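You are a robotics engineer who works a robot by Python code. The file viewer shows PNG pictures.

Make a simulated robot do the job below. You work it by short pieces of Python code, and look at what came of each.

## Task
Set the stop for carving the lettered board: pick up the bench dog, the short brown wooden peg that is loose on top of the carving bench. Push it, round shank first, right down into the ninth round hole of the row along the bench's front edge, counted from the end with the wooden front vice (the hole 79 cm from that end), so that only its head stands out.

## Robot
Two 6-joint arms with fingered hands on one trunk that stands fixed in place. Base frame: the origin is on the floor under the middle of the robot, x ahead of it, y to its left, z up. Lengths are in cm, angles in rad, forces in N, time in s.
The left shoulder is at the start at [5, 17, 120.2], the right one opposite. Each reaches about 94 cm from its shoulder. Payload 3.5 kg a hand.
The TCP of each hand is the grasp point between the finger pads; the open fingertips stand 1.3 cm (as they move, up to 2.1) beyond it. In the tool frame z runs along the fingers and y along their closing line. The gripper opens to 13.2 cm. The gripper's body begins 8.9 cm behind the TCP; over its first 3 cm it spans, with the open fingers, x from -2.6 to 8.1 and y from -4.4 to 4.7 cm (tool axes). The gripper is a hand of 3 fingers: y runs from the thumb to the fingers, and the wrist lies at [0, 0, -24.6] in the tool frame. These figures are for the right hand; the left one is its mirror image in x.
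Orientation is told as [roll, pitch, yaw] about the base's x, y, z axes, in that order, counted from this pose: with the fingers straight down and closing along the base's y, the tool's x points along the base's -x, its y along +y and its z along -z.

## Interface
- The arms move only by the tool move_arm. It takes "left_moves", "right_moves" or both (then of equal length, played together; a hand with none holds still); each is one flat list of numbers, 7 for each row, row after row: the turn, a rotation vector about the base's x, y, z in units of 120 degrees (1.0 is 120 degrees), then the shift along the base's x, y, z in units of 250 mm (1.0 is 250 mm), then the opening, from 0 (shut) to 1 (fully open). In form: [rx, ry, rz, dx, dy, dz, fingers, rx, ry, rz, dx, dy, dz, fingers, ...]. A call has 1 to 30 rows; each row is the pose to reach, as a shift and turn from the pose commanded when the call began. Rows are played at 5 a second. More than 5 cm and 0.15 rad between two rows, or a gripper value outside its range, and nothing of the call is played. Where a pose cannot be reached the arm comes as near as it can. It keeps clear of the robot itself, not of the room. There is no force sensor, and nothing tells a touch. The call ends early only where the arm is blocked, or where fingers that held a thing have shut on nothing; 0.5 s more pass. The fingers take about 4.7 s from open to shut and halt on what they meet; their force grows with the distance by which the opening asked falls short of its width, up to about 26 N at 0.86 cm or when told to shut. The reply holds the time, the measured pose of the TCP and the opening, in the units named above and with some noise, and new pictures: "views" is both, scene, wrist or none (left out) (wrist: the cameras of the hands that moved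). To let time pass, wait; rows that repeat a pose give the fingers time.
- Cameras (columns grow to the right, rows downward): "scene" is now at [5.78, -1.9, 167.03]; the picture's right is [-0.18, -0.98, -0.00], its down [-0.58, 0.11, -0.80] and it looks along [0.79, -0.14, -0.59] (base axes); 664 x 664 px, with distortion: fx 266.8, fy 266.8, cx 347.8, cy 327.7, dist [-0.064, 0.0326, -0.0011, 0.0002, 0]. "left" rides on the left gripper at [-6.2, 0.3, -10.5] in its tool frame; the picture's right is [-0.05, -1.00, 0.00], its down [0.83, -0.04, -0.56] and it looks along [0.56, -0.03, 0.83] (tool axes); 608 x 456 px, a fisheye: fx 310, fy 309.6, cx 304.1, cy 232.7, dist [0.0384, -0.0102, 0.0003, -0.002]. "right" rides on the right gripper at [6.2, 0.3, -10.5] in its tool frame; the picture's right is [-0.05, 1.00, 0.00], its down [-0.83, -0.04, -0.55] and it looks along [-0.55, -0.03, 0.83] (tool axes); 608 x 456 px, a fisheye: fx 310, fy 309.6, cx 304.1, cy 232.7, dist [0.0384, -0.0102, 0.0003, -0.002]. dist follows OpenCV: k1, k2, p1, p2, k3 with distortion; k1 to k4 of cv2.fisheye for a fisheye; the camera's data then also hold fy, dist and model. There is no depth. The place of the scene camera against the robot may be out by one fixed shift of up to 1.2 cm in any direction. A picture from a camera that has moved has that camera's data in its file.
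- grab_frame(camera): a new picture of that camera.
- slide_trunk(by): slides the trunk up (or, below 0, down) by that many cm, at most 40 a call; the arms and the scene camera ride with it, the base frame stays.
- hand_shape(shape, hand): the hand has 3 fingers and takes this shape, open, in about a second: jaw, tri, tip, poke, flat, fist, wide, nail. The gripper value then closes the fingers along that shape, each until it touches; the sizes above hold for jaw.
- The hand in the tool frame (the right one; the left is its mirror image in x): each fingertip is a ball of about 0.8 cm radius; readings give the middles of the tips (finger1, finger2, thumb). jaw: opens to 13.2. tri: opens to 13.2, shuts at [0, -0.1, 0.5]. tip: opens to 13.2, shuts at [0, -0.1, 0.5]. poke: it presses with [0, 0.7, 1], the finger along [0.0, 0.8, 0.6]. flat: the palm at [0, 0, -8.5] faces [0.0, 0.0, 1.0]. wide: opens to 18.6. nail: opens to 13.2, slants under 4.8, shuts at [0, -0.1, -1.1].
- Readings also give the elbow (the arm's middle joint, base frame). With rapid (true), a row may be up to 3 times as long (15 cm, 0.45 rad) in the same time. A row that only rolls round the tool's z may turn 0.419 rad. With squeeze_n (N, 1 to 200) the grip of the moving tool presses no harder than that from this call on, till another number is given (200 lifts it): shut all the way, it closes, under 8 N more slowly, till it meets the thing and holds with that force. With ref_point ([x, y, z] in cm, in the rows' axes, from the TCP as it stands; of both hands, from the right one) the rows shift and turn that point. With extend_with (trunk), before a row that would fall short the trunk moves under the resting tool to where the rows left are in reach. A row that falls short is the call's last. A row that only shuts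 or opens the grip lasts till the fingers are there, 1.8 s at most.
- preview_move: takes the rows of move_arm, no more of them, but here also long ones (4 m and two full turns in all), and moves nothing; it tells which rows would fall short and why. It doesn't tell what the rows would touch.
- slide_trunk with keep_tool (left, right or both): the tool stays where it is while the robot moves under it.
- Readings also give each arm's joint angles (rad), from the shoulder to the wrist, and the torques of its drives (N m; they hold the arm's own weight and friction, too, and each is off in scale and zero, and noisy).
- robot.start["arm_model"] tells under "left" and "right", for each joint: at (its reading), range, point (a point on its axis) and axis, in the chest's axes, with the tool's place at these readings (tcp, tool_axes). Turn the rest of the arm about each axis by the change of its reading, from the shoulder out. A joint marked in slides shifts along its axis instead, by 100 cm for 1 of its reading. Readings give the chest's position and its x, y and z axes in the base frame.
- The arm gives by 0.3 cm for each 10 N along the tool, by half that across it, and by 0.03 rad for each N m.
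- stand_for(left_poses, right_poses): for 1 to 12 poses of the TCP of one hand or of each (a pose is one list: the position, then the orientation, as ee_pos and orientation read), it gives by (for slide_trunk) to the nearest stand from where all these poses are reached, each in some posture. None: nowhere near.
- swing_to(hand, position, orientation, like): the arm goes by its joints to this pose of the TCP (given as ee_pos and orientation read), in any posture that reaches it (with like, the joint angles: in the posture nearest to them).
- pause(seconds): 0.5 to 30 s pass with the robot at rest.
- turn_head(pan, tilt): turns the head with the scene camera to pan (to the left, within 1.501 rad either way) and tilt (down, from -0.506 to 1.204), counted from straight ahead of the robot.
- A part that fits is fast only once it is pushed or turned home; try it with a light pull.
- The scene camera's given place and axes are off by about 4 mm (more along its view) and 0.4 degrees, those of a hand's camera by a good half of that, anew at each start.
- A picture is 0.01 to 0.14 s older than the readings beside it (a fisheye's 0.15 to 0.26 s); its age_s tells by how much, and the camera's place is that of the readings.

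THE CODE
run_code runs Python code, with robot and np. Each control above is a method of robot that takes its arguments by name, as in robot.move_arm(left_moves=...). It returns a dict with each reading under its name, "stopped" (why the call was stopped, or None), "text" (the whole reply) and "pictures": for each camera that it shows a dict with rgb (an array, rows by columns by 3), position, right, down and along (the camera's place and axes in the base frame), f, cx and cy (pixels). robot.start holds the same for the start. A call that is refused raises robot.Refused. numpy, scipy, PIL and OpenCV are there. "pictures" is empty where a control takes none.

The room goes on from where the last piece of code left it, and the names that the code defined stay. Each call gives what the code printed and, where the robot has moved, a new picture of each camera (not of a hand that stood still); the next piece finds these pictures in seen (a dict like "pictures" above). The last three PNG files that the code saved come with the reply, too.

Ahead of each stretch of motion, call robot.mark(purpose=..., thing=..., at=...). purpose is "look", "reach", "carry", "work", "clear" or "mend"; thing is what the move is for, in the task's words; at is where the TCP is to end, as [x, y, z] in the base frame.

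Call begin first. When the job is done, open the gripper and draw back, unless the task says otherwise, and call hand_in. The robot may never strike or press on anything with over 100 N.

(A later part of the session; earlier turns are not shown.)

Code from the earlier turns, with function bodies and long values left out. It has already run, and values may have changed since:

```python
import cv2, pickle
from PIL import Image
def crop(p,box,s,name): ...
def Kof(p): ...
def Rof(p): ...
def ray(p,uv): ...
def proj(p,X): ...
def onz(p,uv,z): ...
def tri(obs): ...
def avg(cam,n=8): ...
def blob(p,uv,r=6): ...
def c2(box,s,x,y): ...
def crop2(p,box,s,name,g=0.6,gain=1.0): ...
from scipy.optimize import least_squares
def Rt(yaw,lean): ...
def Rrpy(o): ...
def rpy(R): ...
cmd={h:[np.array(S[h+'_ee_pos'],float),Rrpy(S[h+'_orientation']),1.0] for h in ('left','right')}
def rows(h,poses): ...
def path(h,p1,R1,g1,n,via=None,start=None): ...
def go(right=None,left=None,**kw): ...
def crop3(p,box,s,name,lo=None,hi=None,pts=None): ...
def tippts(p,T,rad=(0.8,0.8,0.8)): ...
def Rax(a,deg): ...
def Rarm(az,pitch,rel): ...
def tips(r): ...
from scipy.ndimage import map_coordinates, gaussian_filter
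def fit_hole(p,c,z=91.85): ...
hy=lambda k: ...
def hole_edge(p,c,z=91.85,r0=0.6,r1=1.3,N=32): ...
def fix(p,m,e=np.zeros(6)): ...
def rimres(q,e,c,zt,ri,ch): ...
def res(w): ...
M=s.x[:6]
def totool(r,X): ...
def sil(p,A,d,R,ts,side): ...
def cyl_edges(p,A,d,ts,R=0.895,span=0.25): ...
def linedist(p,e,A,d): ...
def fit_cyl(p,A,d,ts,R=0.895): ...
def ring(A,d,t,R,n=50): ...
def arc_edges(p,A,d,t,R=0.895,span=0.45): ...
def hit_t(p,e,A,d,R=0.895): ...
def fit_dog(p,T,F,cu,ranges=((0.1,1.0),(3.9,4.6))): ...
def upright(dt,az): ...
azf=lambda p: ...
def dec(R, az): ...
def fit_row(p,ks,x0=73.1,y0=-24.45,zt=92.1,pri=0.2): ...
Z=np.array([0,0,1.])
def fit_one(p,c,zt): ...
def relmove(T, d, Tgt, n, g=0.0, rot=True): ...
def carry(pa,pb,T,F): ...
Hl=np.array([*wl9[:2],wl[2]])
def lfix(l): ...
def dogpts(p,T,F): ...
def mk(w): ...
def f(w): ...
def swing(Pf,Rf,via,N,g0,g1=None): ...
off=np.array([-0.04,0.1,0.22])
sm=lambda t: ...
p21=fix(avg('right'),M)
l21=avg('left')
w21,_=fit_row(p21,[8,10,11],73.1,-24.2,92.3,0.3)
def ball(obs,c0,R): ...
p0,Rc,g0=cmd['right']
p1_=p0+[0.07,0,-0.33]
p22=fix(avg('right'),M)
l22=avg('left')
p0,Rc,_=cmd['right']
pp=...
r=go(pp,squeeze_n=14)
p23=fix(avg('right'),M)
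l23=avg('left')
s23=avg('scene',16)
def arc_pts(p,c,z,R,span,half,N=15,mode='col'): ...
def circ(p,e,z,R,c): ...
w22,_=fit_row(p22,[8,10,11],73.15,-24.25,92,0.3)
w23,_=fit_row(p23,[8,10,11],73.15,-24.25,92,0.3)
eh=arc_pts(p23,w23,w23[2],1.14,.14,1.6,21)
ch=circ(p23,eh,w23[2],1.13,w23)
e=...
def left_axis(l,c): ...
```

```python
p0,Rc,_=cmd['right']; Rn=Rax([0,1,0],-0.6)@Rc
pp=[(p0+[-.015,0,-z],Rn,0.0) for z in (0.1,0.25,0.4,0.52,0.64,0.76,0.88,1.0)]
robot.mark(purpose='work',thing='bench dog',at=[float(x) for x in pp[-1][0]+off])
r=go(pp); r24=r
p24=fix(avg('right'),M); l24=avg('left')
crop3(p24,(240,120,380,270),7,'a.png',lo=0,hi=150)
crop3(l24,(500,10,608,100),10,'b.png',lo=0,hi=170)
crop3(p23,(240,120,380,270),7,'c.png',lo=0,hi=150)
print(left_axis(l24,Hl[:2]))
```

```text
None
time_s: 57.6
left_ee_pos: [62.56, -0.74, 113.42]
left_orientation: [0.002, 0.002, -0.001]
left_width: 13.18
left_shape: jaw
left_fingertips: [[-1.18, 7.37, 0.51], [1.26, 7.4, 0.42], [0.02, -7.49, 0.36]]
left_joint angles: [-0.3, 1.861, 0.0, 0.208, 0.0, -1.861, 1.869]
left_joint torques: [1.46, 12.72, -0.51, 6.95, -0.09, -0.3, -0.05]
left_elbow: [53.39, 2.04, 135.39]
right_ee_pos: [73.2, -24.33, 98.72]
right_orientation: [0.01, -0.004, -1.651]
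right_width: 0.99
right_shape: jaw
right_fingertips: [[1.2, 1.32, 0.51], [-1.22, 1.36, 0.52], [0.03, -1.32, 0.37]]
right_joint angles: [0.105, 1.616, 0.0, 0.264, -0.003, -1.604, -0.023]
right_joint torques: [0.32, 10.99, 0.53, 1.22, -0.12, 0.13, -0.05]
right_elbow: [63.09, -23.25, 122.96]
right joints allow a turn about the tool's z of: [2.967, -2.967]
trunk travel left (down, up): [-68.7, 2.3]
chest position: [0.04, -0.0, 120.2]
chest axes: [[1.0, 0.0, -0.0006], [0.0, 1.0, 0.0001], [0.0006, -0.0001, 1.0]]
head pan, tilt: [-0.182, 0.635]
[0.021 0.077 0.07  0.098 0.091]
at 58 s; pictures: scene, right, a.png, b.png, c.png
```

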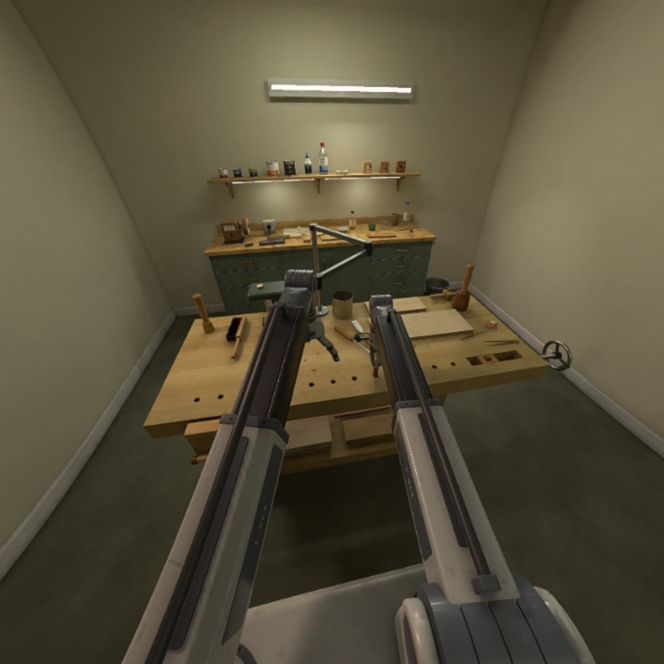

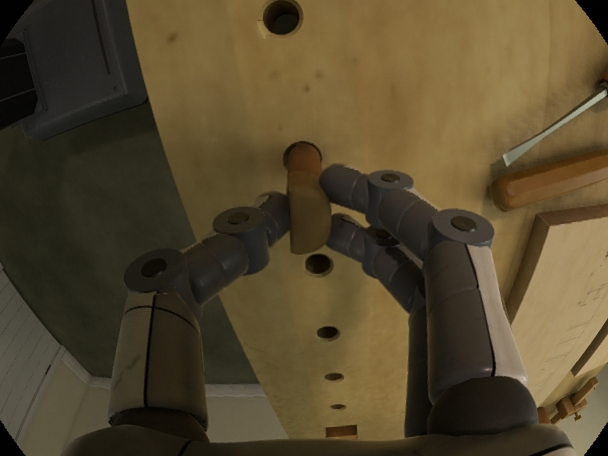

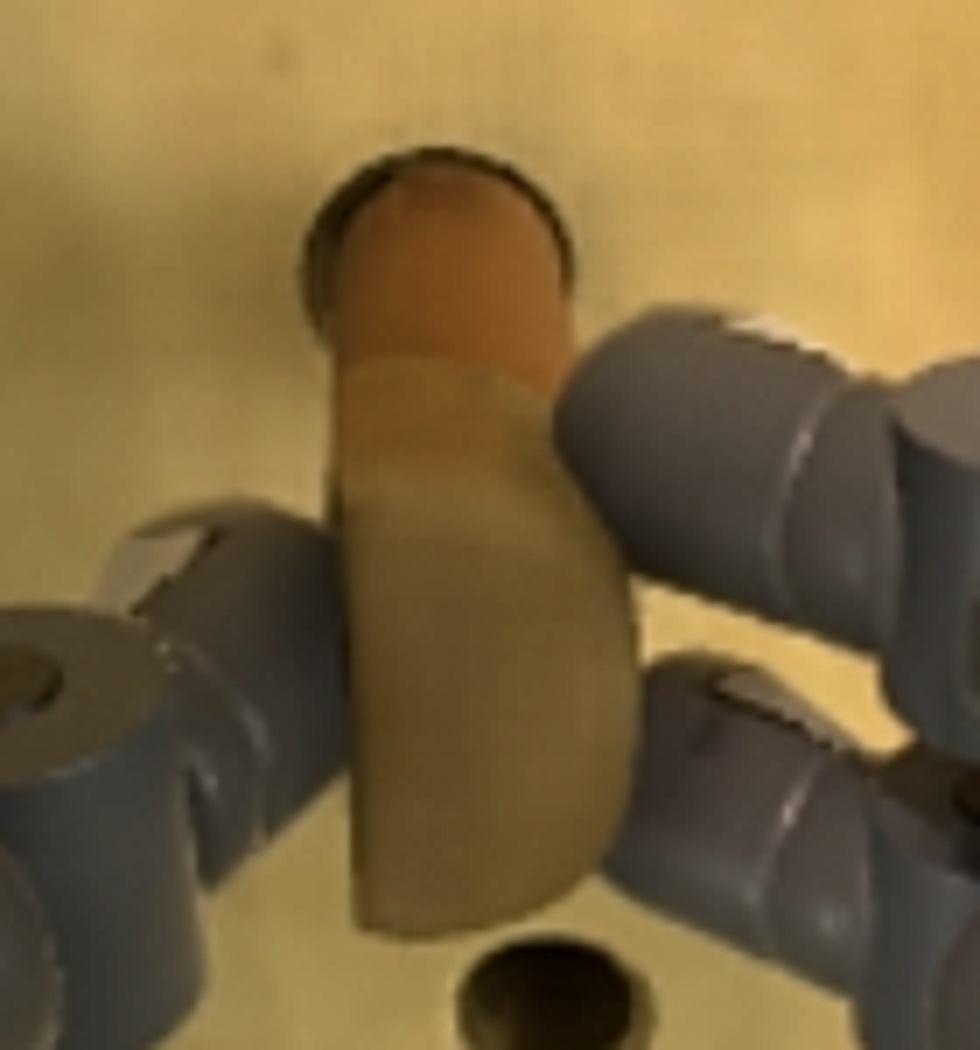

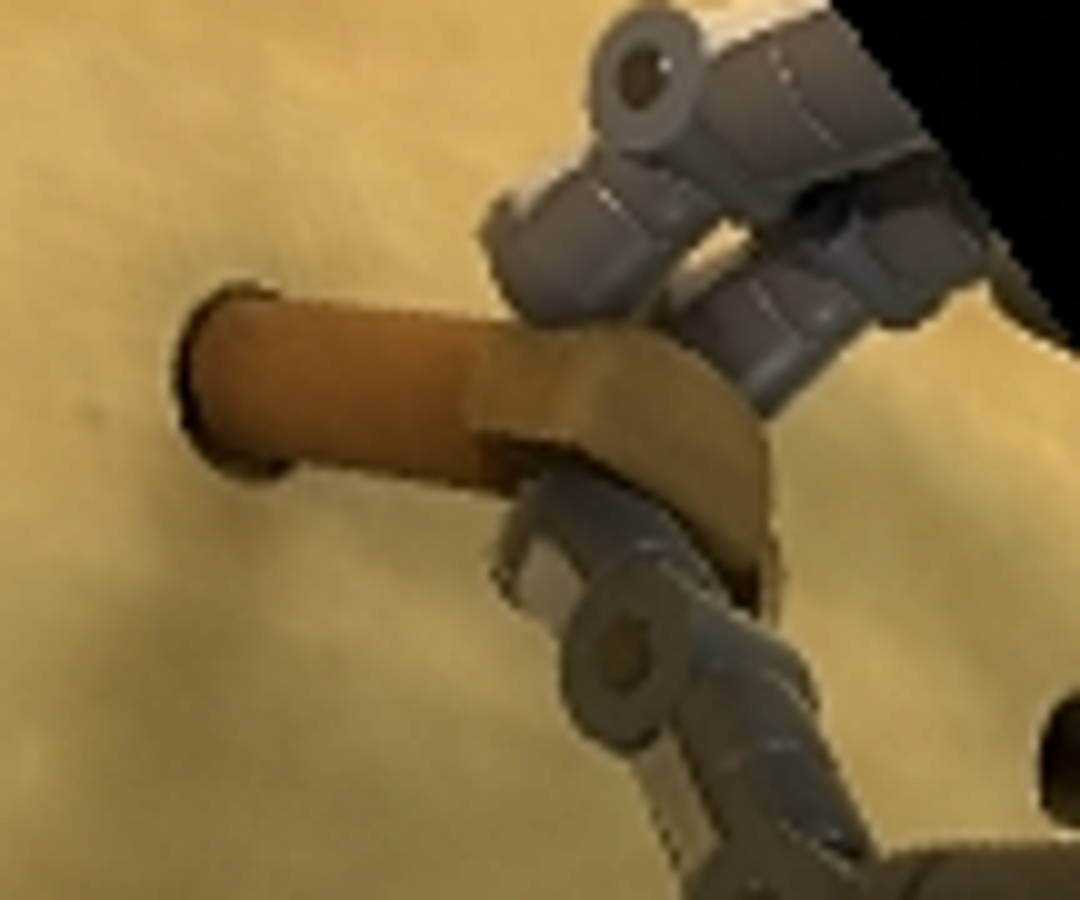

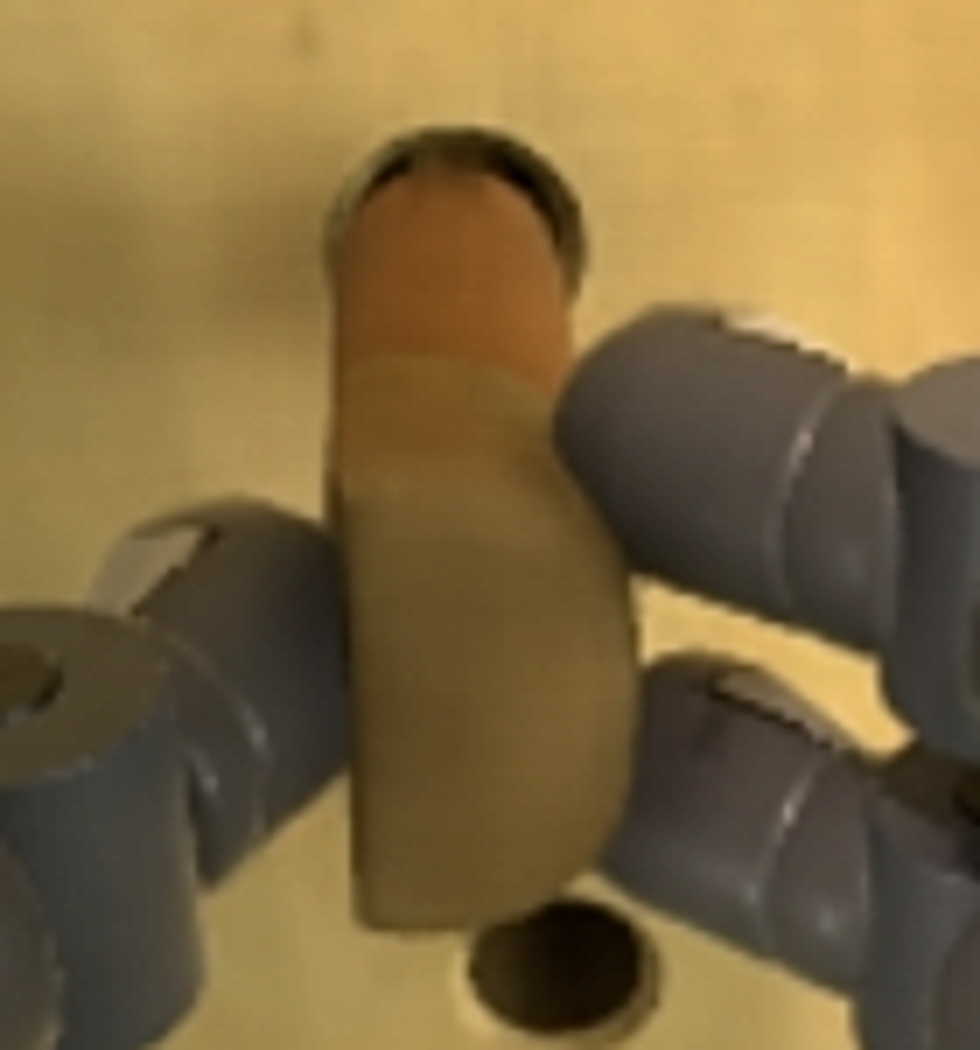

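```python
p0,Rc,_=cmd['right']
pp=[(p0+np.array([-.15,-.07,0])*k,Rc,0.0) for k in (0.33,0.67,1.0)]
robot.mark(purpose='work',thing='bench dog',at=[float(x) for x in pp[-1][0]+off])
r=go(pp); r25=r
p25=fix(avg('right'),M); l25=avg('left')
crop3(p25,(240,120,380,270),7,'a.png',lo=0,hi=150)
crop3(l25,(500,10,608,100),10,'b.png',lo=0,hi=170)
print(left_axis(l25,Hl[:2]))
```

```text
None
time_s: 58.5
left_ee_pos: [62.59, -0.74, 113.4]
left_orientation: [0.002, 0.002, -0.001]
left_width: 13.18
left_shape: jaw
left_fingertips: [[-1.18, 7.37, 0.51], [1.26, 7.4, 0.42], [0.02, -7.49, 0.36]]
left_joint angles: [-0.3, 1.861, 0.0, 0.208, 0.0, -1.861, 1.869]
left_joint torques: [1.7, 13.13, -0.18, 6.98, -0.11, -0.34, -0.06]
left_elbow: [53.39, 2.04, 135.39]
right_ee_pos: [73.08, -24.34, 98.59]
right_orientation: [0.011, -0.004, -1.651]
right_width: 0.99
right_shape: jaw
right_fingertips: [[1.2, 1.32, 0.51], [-1.22, 1.36, 0.52], [0.03, -1.32, 0.37]]
right_joint angles: [0.106, 1.616, 0.0, 0.262, -0.003, -1.604, -0.024]
right_joint torques: [0.66, 11.83, 1.07, 0.34, -0.04, -0.11, 0.01]
right_elbow: [62.55, -23.23, 122.79]
right joints allow a turn about the tool's z of: [2.967, -2.967]
trunk travel left (down, up): [-68.7, 2.3]
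chest position: [0.07, -0.01, 120.19]
chest axes: [[1.0, 0.0, -0.0008], [0.0, 1.0, 0.0002], [0.0008, -0.0002, 1.0]]
head pan, tilt: [-0.182, 0.635]
[0.042 0.063 0.07  0.042 0.056]
at 59 s; pictures: scene, a.png, b.png
```

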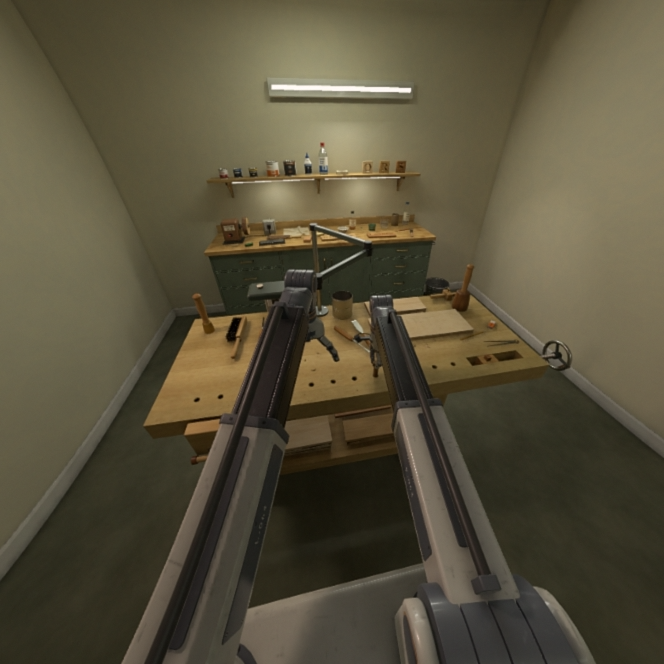

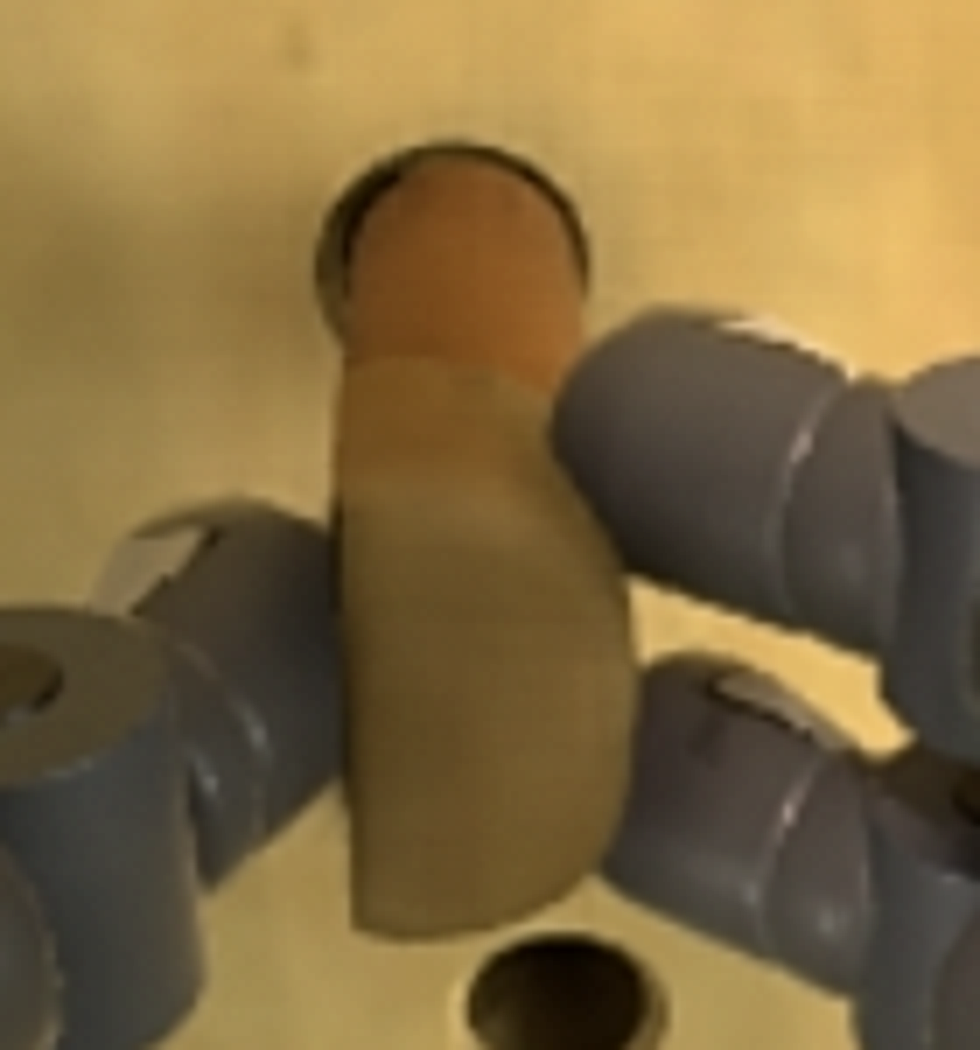

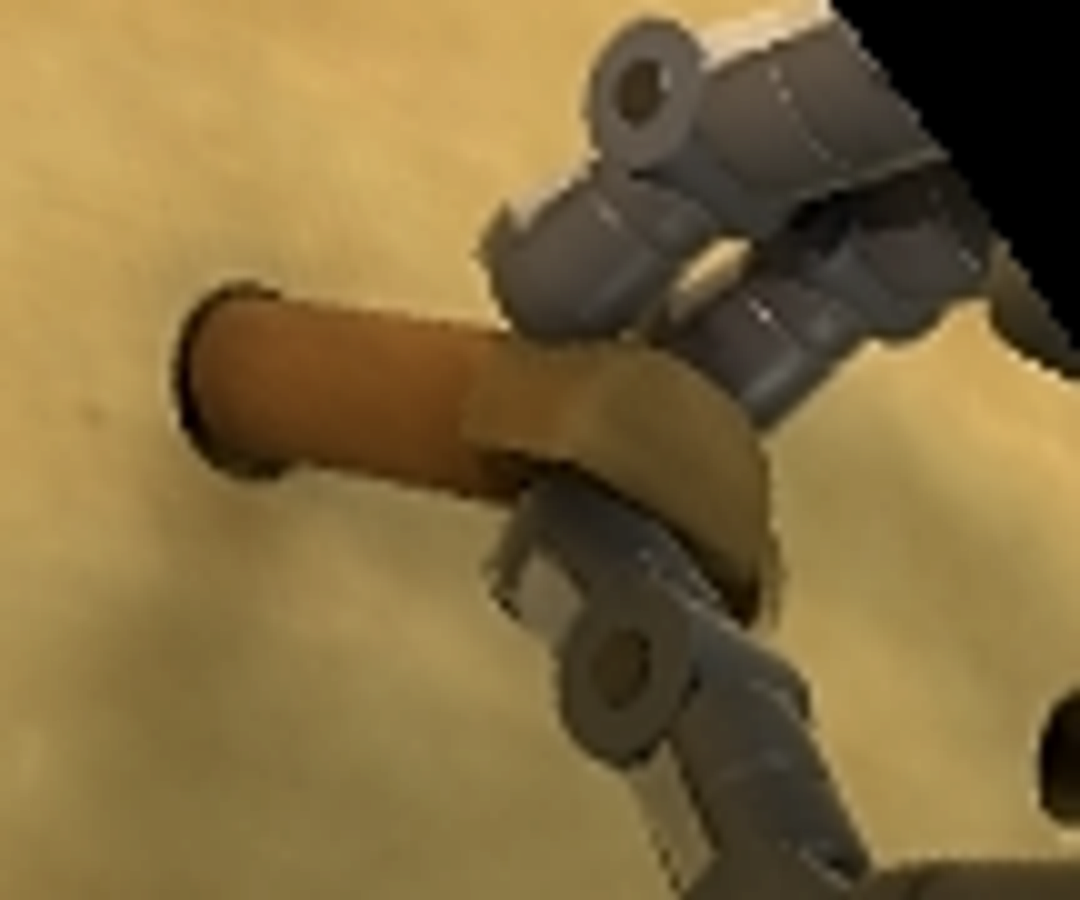

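```python
p25=fix(avg('right',24),M)
def ortho(p,c,z,half,n):
    g=np.linspace(-half,half,n); xx,yy=np.meshgrid(g,-g); uv=proj(p,np.c_[c[0]+xx.ravel(),c[1]+yy.ravel(),np.full(n*n,z)]).reshape(n,n,2).astype(np.float32)
    return cv2.remap(p['rgb'],uv[...,0],uv[...,1],cv2.INTER_CUBIC)
def align(pa,pb,zb,c):
    # pose of pb in pa's frame from the bench's texture
    xs,ys=np.meshgrid(np.arange(64.4,83,.08),np.arange(-43,-14.5,.08)); X=np.c_[xs.ravel(),ys.ravel(),np.full(xs.size,zb)]
    mask=np.zeros((456,608),np.uint8); mask[4:-4,4:-4]=1
    cv2.fillPoly(mask,[np.array([(90,456),(110,240),(270,175),(272,128),(338,128),(345,150),(430,160),(510,210),(545,456),(385,456),(385,310),(345,262),(330,262),(285,262),(220,310),(220,456)])],0)
    def hp(p):
        g=np.log(p['rgb'].astype(float).mean(2)+20); m=mask.astype(float)
        return gaussian_filter(g,.9)-gaussian_filter(g*m,7)/np.maximum(gaussian_filter(m,7),1e-3)
    ga,gb=hp(pa),hp(pb); sa=lambda g,uv,o=1:map_coordinates(g,[uv[:,1],uv[:,0]],order=o)
    ok=(sa(mask,proj(pa,X),0)>0)&(sa(mask,proj(pb,X),0)>0); X=X[ok]; va=sa(ga,proj(pa,X))
    s=least_squares(lambda e:sa(gb,proj(fix(pb,np.zeros(6),e),X))-va,np.zeros(6),x_scale=[1,1,1,.05,.05,.05],diff_step=None,loss='soft_l1',f_scale=.03)
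    return fix(pb,np.zeros(6),s.x),s.x
zb=91.93
q23,e=align(p22,p23,zb,None); print(e,q23['position']-p22['position'])
q24,e=align(q23,p24,zb,None); print(e,q24['position']-p22['position'])
q25,e=align(q23,p25,zb,None); print(e,q25['position']-p22['position'])
eh=arc_pts(q23,[73.25,-24.25],zb,1.14,.14,1.6,21); ch=circ(q23,eh,zb,1.13,np.array([73.25,-24.25])); eh=arc_pts(q23,ch,zb,1.14,.1,1.6,21); ch=circ(q23,eh,zb,1.13,ch); print(ch)
def show(ps_,name):
    ims=[]
    for q in ps_:
        a_=np.ascontiguousarray((np.clip(ortho(q,ch,zb,1.5,601)/150.,0,1)**.7*255).astype(np.uint8))
        for R_ in (.9,1.13):
            for t in np.linspace(0,6.283,48): cv2.circle(a_,(int(300+200*R_*np.cos(t)),int(300+200*R_*np.sin(t))),1,(0,255,255),-1)
        ims.append(a_)
    Image.fromarray(np.hstack(ims)).save(name)
show([q23,q25],'a.png')
def track(pa,pb,pts):
    a_=cv2.cvtColor(pa['rgb'],cv2.COLOR_RGB2GRAY);b_=cv2.cvtColor(pb['rgb'],cv2.COLOR_RGB2GRAY)
    n_,st,_=cv2.calcOpticalFlowPyrLK(a_,b_,np.float32(pts).reshape(-1,1,2),None,winSize=(9,9),maxLevel=1); return n_.reshape(-1,2)-pts
print(track(p22,p25,np.array([(292,251),(299,252)])))
```

```text
[ 0.172  0.246  0.232 -0.002 -0.002  0.002] [-0.258 -3.813  0.632]
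[ 0.139  0.391 -0.051 -0.001 -0.004  0.001] [-0.321 -3.829 -0.091]
[ 0.123  0.115  0.015 -0.    -0.006  0.001] [-0.477 -3.875 -0.116]
[ 73.305 -24.185]
[[-0.616  1.33 ]
 [ 0.311  1.371]]
at 59 s; pictures: a.png
```

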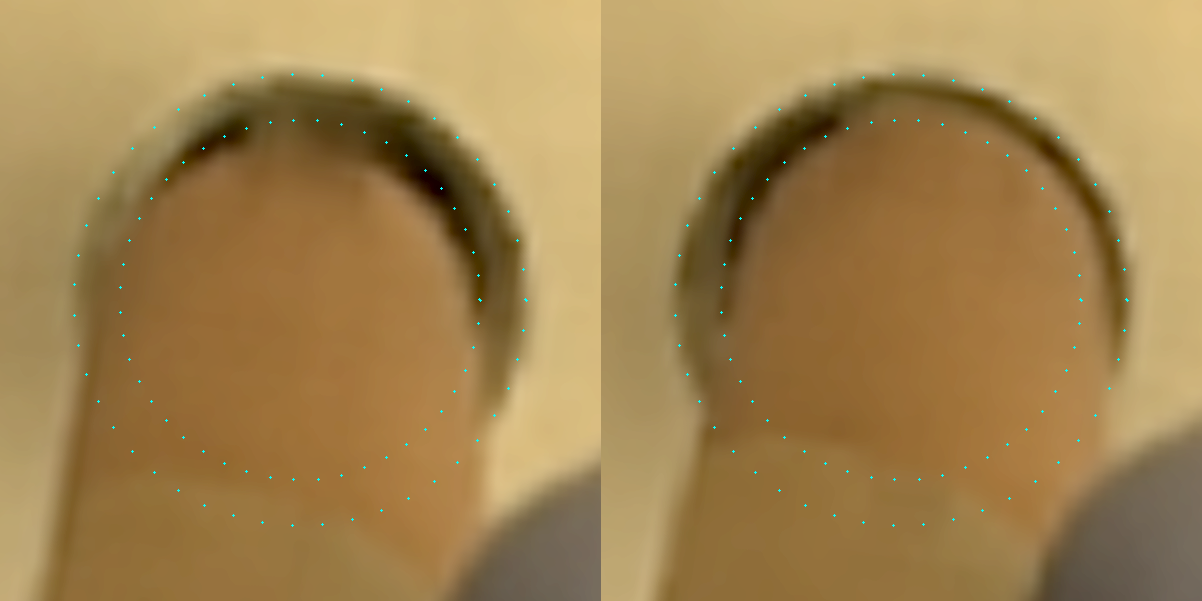

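```python
p0,Rc,_=cmd['right']
pp=[(p0+np.array(q),Rc,0.0) for q in [(-.01,-.06,.1),(-.02,-.12,.2),(-.03,-.17,.3),(-.03,-.18,.38)]]
robot.mark(purpose='work',thing='bench dog',at=[float(x) for x in pp[-1][0]+off])
r=go(pp); r26=r
p26=fix(avg('right',16),M); l26=avg('left')
q26,e=align(q25,p26,zb,None); print(q26['position']-p22['position'])
show([q25,q26],'a.png')
crop3(l26,(500,10,608,100),10,'b.png',lo=0,hi=170)
print(left_axis(l26,Hl[:2]))
```

```text
None
time_s: 59.8
left_ee_pos: [62.63, -0.76, 113.39]
left_orientation: [0.002, 0.002, -0.001]
left_width: 13.18
left_shape: jaw
left_fingertips: [[-1.18, 7.37, 0.51], [1.26, 7.4, 0.42], [0.02, -7.49, 0.36]]
left_joint angles: [-0.3, 1.861, 0.0, 0.208, 0.0, -1.862, 1.869]
left_joint torques: [1.19, 12.84, 0.31, 6.67, -0.06, -0.37, -0.08]
left_elbow: [53.39, 2.04, 135.39]
right_ee_pos: [73.01, -24.42, 98.61]
right_orientation: [0.01, -0.004, -1.651]
right_width: 0.99
right_shape: jaw
right_fingertips: [[1.2, 1.32, 0.51], [-1.22, 1.36, 0.52], [0.03, -1.32, 0.37]]
right_joint angles: [0.106, 1.616, 0.0, 0.26, -0.003, -1.606, -0.024]
right_joint torques: [0.01, 15.08, 0.81, 0.37, -0.07, -0.18, -0.01]
right_elbow: [62.61, -23.12, 122.85]
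right joints allow a turn about the tool's z of: [2.967, -2.967]
trunk travel left (down, up): [-68.7, 2.3]
chest position: [0.16, -0.05, 120.19]
chest axes: [[1.0, 0.0, -0.0013], [0.0, 1.0, 0.0003], [0.0013, -0.0003, 1.0]]
head pan, tilt: [-0.182, 0.635]
[-0.537 -4.002 -0.067]
[ 0.035  0.035  0.014 -0.007 -0.014]
at 60 s; pictures: scene, a.png, b.png
```

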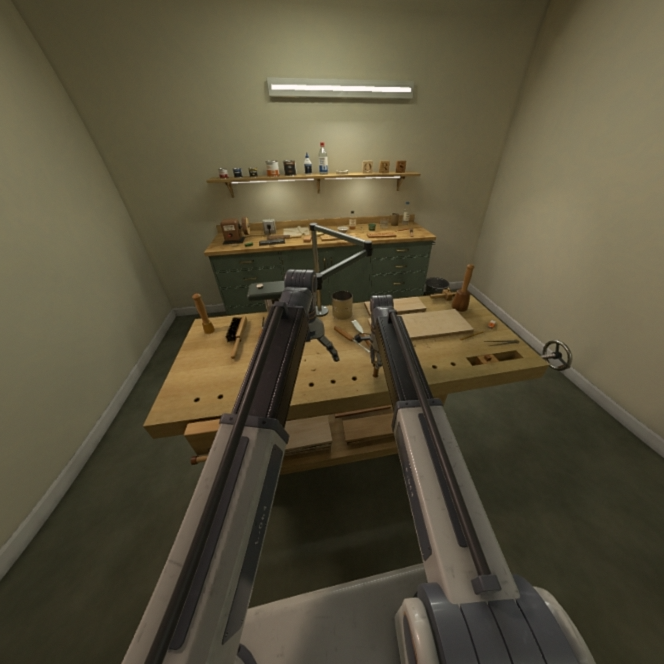

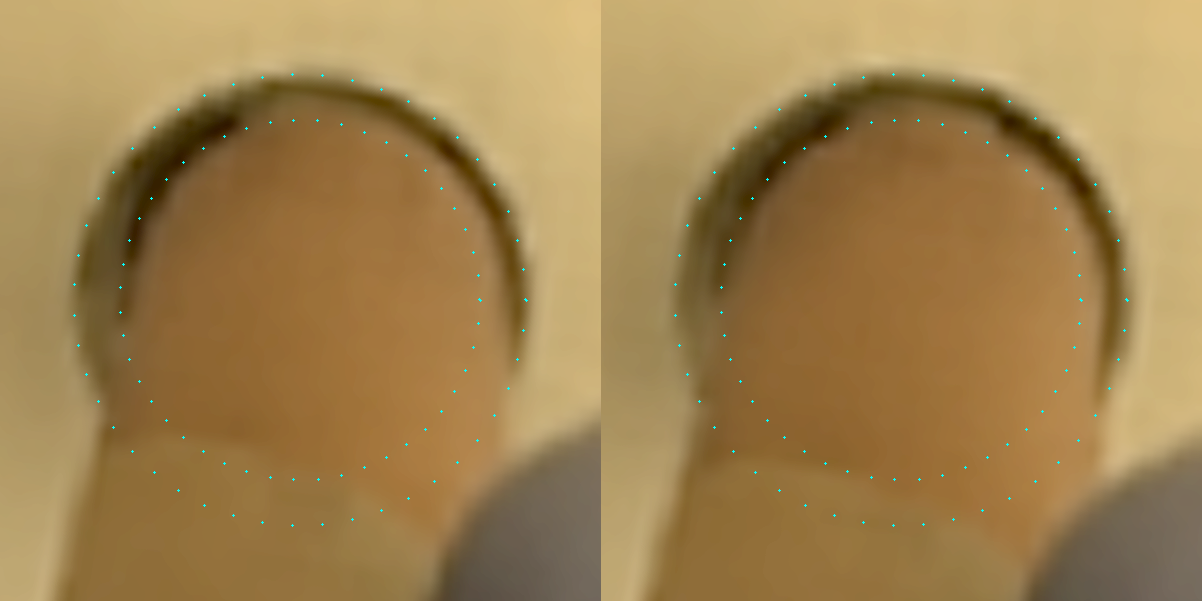

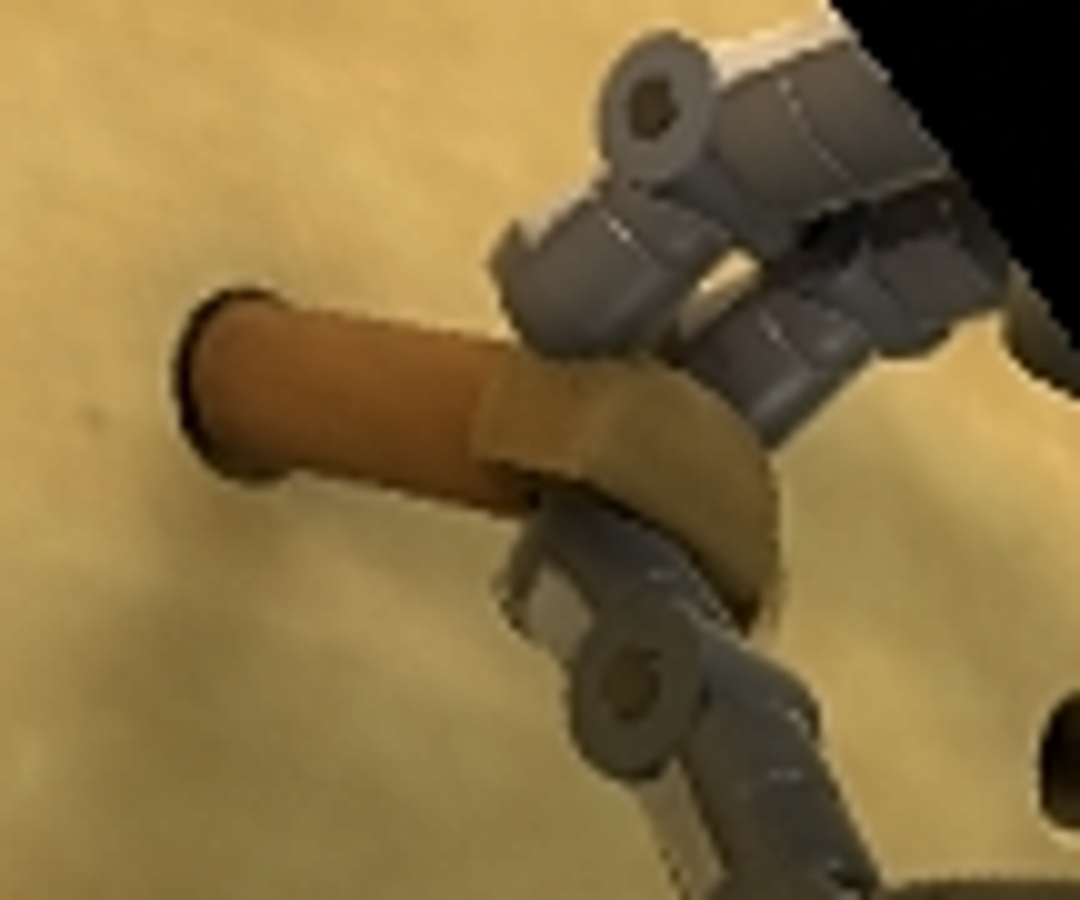

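```python
p0,Rc,_=cmd['right']
pp=[(p0+np.array([-.08,-.13,0])*k,Rc,0.0) for k in (.35,.7,.95,1.0)]
robot.mark(purpose='work',thing='bench dog',at=[float(x) for x in pp[-1][0]+off])
r=go(pp); r27=r
p27=fix(avg('right',16),M); l27=avg('left')
q27,e=align(q26,p27,zb,None); print(q27['position']-p22['position'])
show([q26,q27],'a.png')
crop3(l27,(500,10,608,100),10,'b.png',lo=0,hi=170)
crop3(p27,(240,120,380,270),7,'c.png',lo=0,hi=150)
print(left_axis(l27,Hl[:2]))
```

```text
None
time_s: 61.0
left_ee_pos: [62.6, -0.75, 113.41]
left_orientation: [0.002, 0.002, -0.001]
left_width: 13.18
left_shape: jaw
left_fingertips: [[-1.18, 7.37, 0.51], [1.26, 7.4, 0.42], [0.02, -7.49, 0.36]]
left_joint angles: [-0.3, 1.861, 0.0, 0.208, 0.0, -1.862, 1.871]
left_joint torques: [1.58, 12.52, -0.15, 7.05, -0.1, -0.24, -0.09]
left_elbow: [53.26, 2.09, 135.29]
right_ee_pos: [72.96, -24.6, 98.62]
right_orientation: [0.01, -0.002, -1.651]
right_width: 1.04
right_shape: jaw
right_fingertips: [[1.2, 1.32, 0.51], [-1.22, 1.36, 0.52], [0.03, -1.32, 0.37]]
right_joint angles: [0.11, 1.618, 0.0, 0.262, -0.002, -1.606, -0.028]
right_joint torques: [0.54, 15.63, 0.99, 1.06, -0.23, -0.31, 0.03]
right_elbow: [62.78, -23.65, 122.79]
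right joints allow a turn about the tool's z of: [2.967, -2.967]
trunk travel left (down, up): [-68.7, 2.3]
chest position: [0.16, -0.04, 120.2]
chest axes: [[1.0, 0.0, -0.0012], [0.0, 1.0, 0.0002], [0.0012, -0.0002, 1.0]]
head pan, tilt: [-0.182, 0.635]
[-0.699 -4.177 -0.044]
[-0.056 -0.126 -0.147 -0.175 -0.182]
at 61 s; pictures: scene, a.png, b.png, c.png
```

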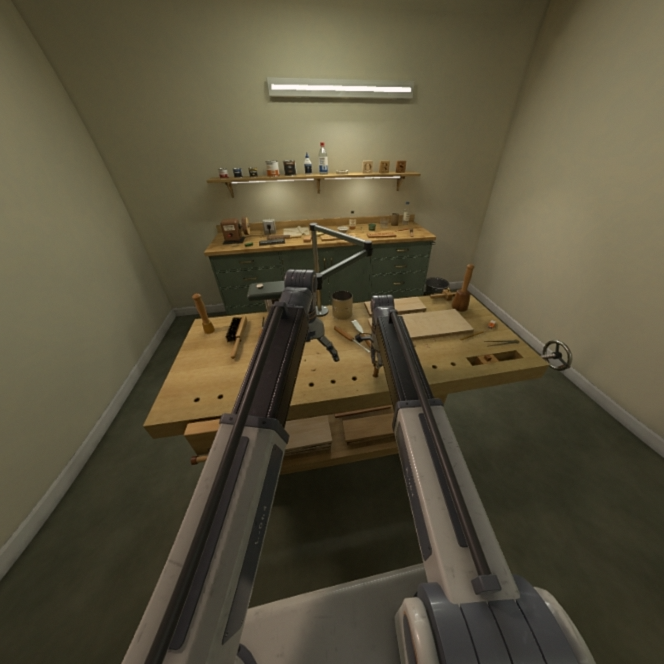

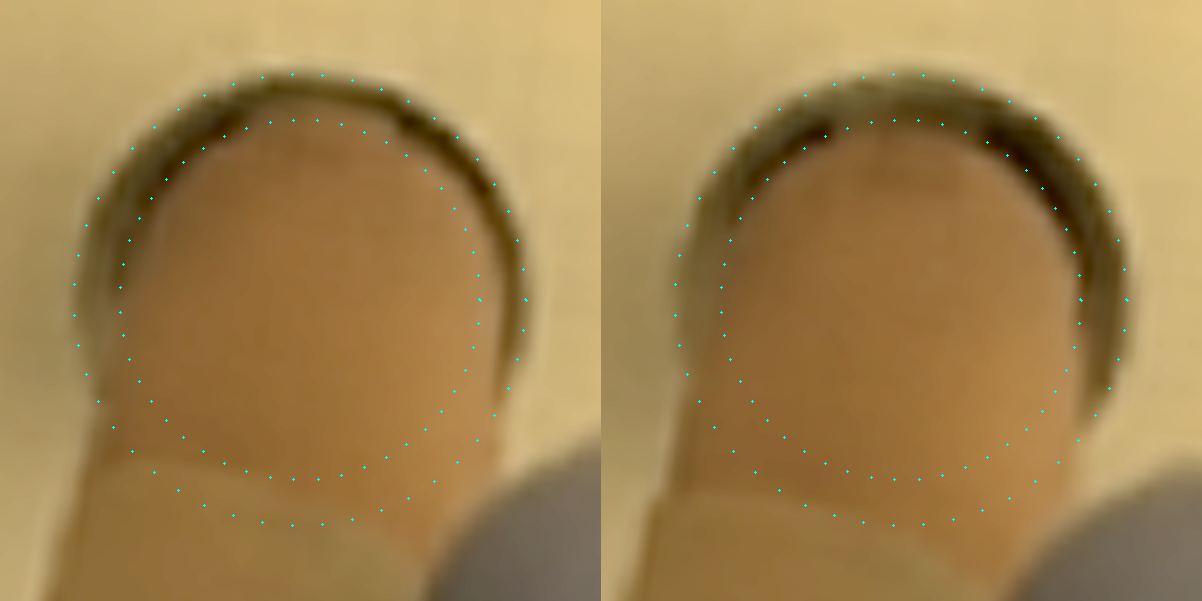

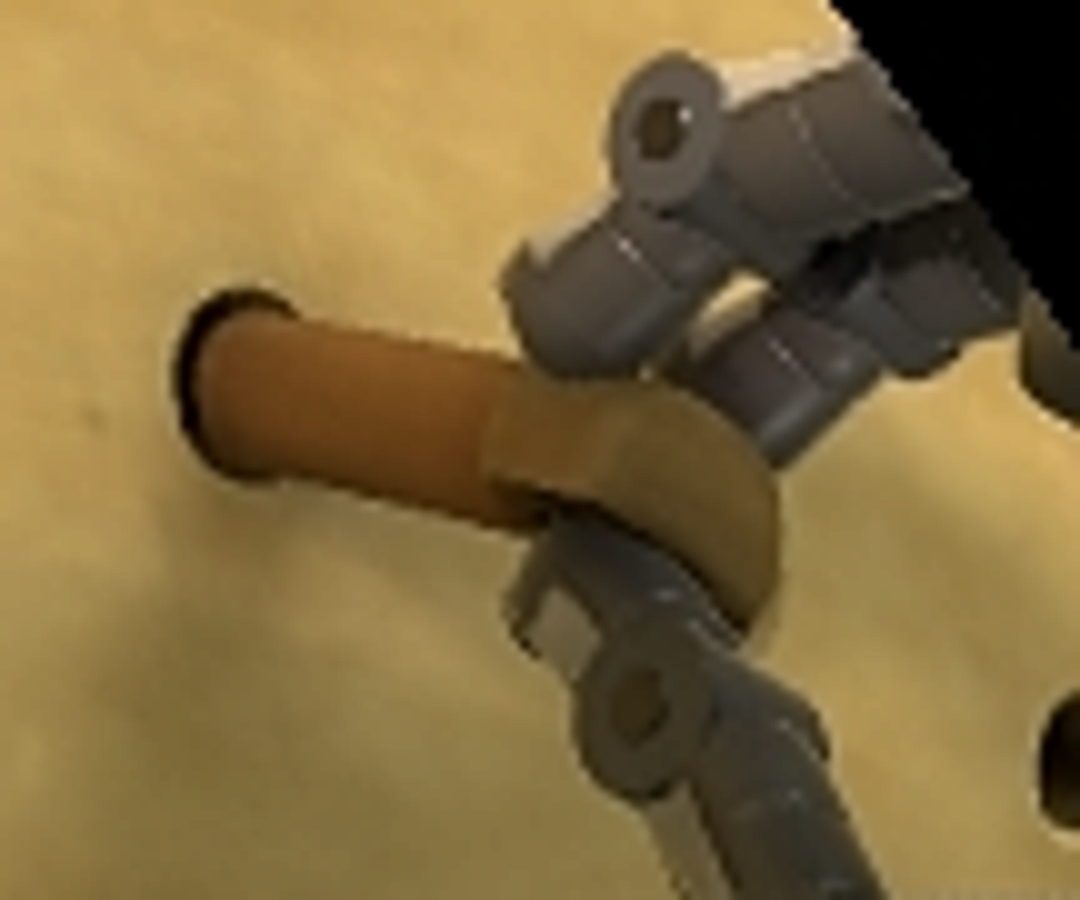

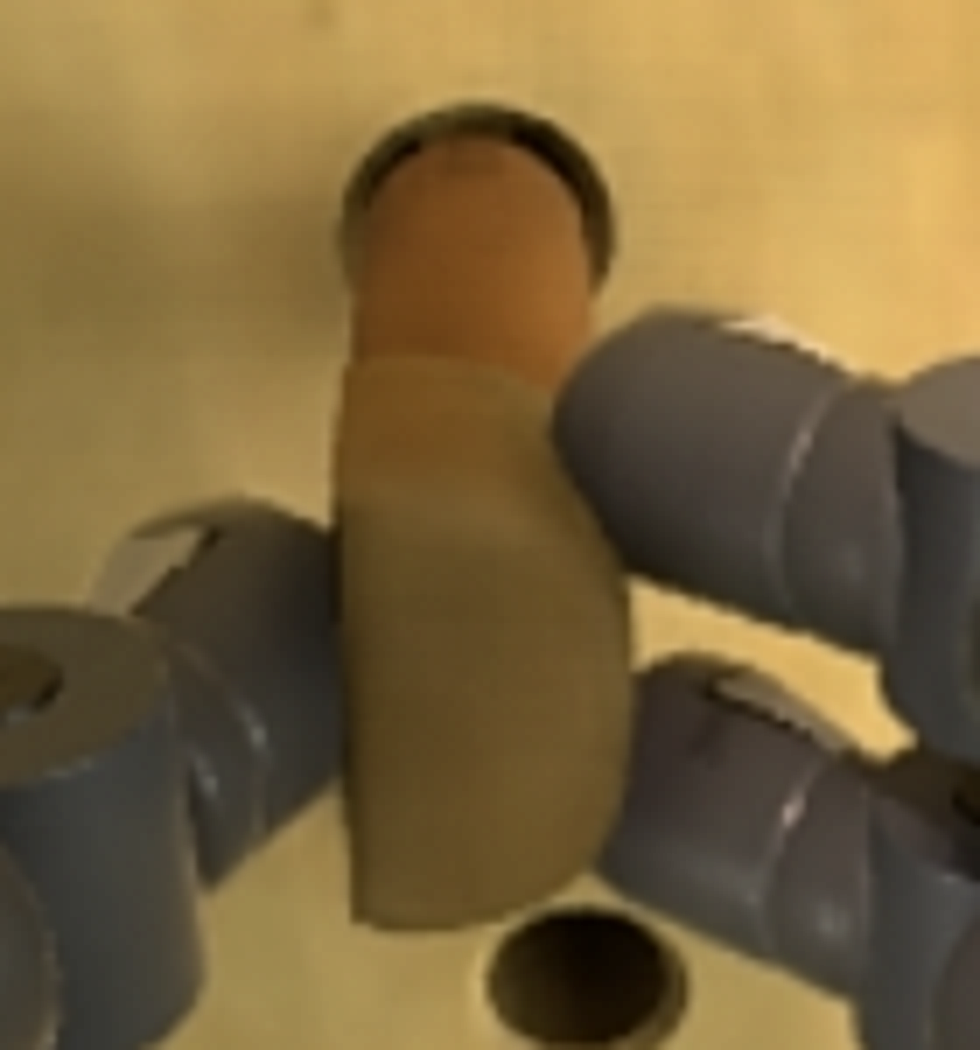

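```python
p0,Rc,_=cmd['right']
pp=[(p0+np.array([0,0,-z]),Rc,0.0) for z in (.12,.25,.4,.52,.6)]
robot.mark(purpose='work',thing='bench dog',at=[float(x) for x in pp[-1][0]+off])
r=go(pp); r28=r
p28=fix(avg('right',16),M); l28=avg('left')
q28,e=align(q27,p28,zb,None); print(q28['position']-p22['position'])
show([q27,q28],'a.png')
crop3(l28,(500,10,608,100),10,'b.png',lo=0,hi=170)
crop3(p28,(240,120,380,270),7,'c.png',lo=0,hi=150)
print(left_axis(l28,Hl[:2]))
```

```text
None
time_s: 62.3
left_ee_pos: [62.57, -0.77, 113.49]
left_orientation: [0.0, 0.002, -0.001]
left_width: 13.18
left_shape: jaw
left_fingertips: [[-1.18, 7.37, 0.51], [1.26, 7.4, 0.42], [0.02, -7.49, 0.36]]
left_joint angles: [-0.3, 1.861, 0.0, 0.208, 0.0, -1.861, 1.869]
left_joint torques: [1.37, 12.67, -0.4, 6.9, -0.08, -0.27, -0.09]
left_elbow: [53.4, 2.04, 135.35]
right_ee_pos: [73.01, -24.53, 98.53]
right_orientation: [0.011, -0.004, -1.651]
right_width: 1.06
right_shape: jaw
right_fingertips: [[1.18, 1.37, 0.48], [-1.22, 1.39, 0.5], [0.03, -1.21, 0.38]]
right_joint angles: [0.11, 1.614, 0.0, 0.262, -0.002, -1.6, -0.028]
right_joint torques: [0.93, 9.61, 1.27, -0.07, -0.35, -0.26, -0.08]
right_elbow: [62.47, -23.1, 122.83]
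right joints allow a turn about the tool's z of: [2.967, -2.967]
trunk travel left (down, up): [-68.7, 2.3]
chest position: [0.13, 0.06, 120.27]
chest axes: [[1.0, 0.0, -0.0006], [0.0, 1.0, 0.0], [0.0006, 0.0, 1.0]]
head pan, tilt: [-0.182, 0.635]
[-0.614 -4.094 -0.182]
[0.049 0.056 0.042 0.028 0.028]
at 62 s; pictures: scene, a.png, b.png, c.png
```

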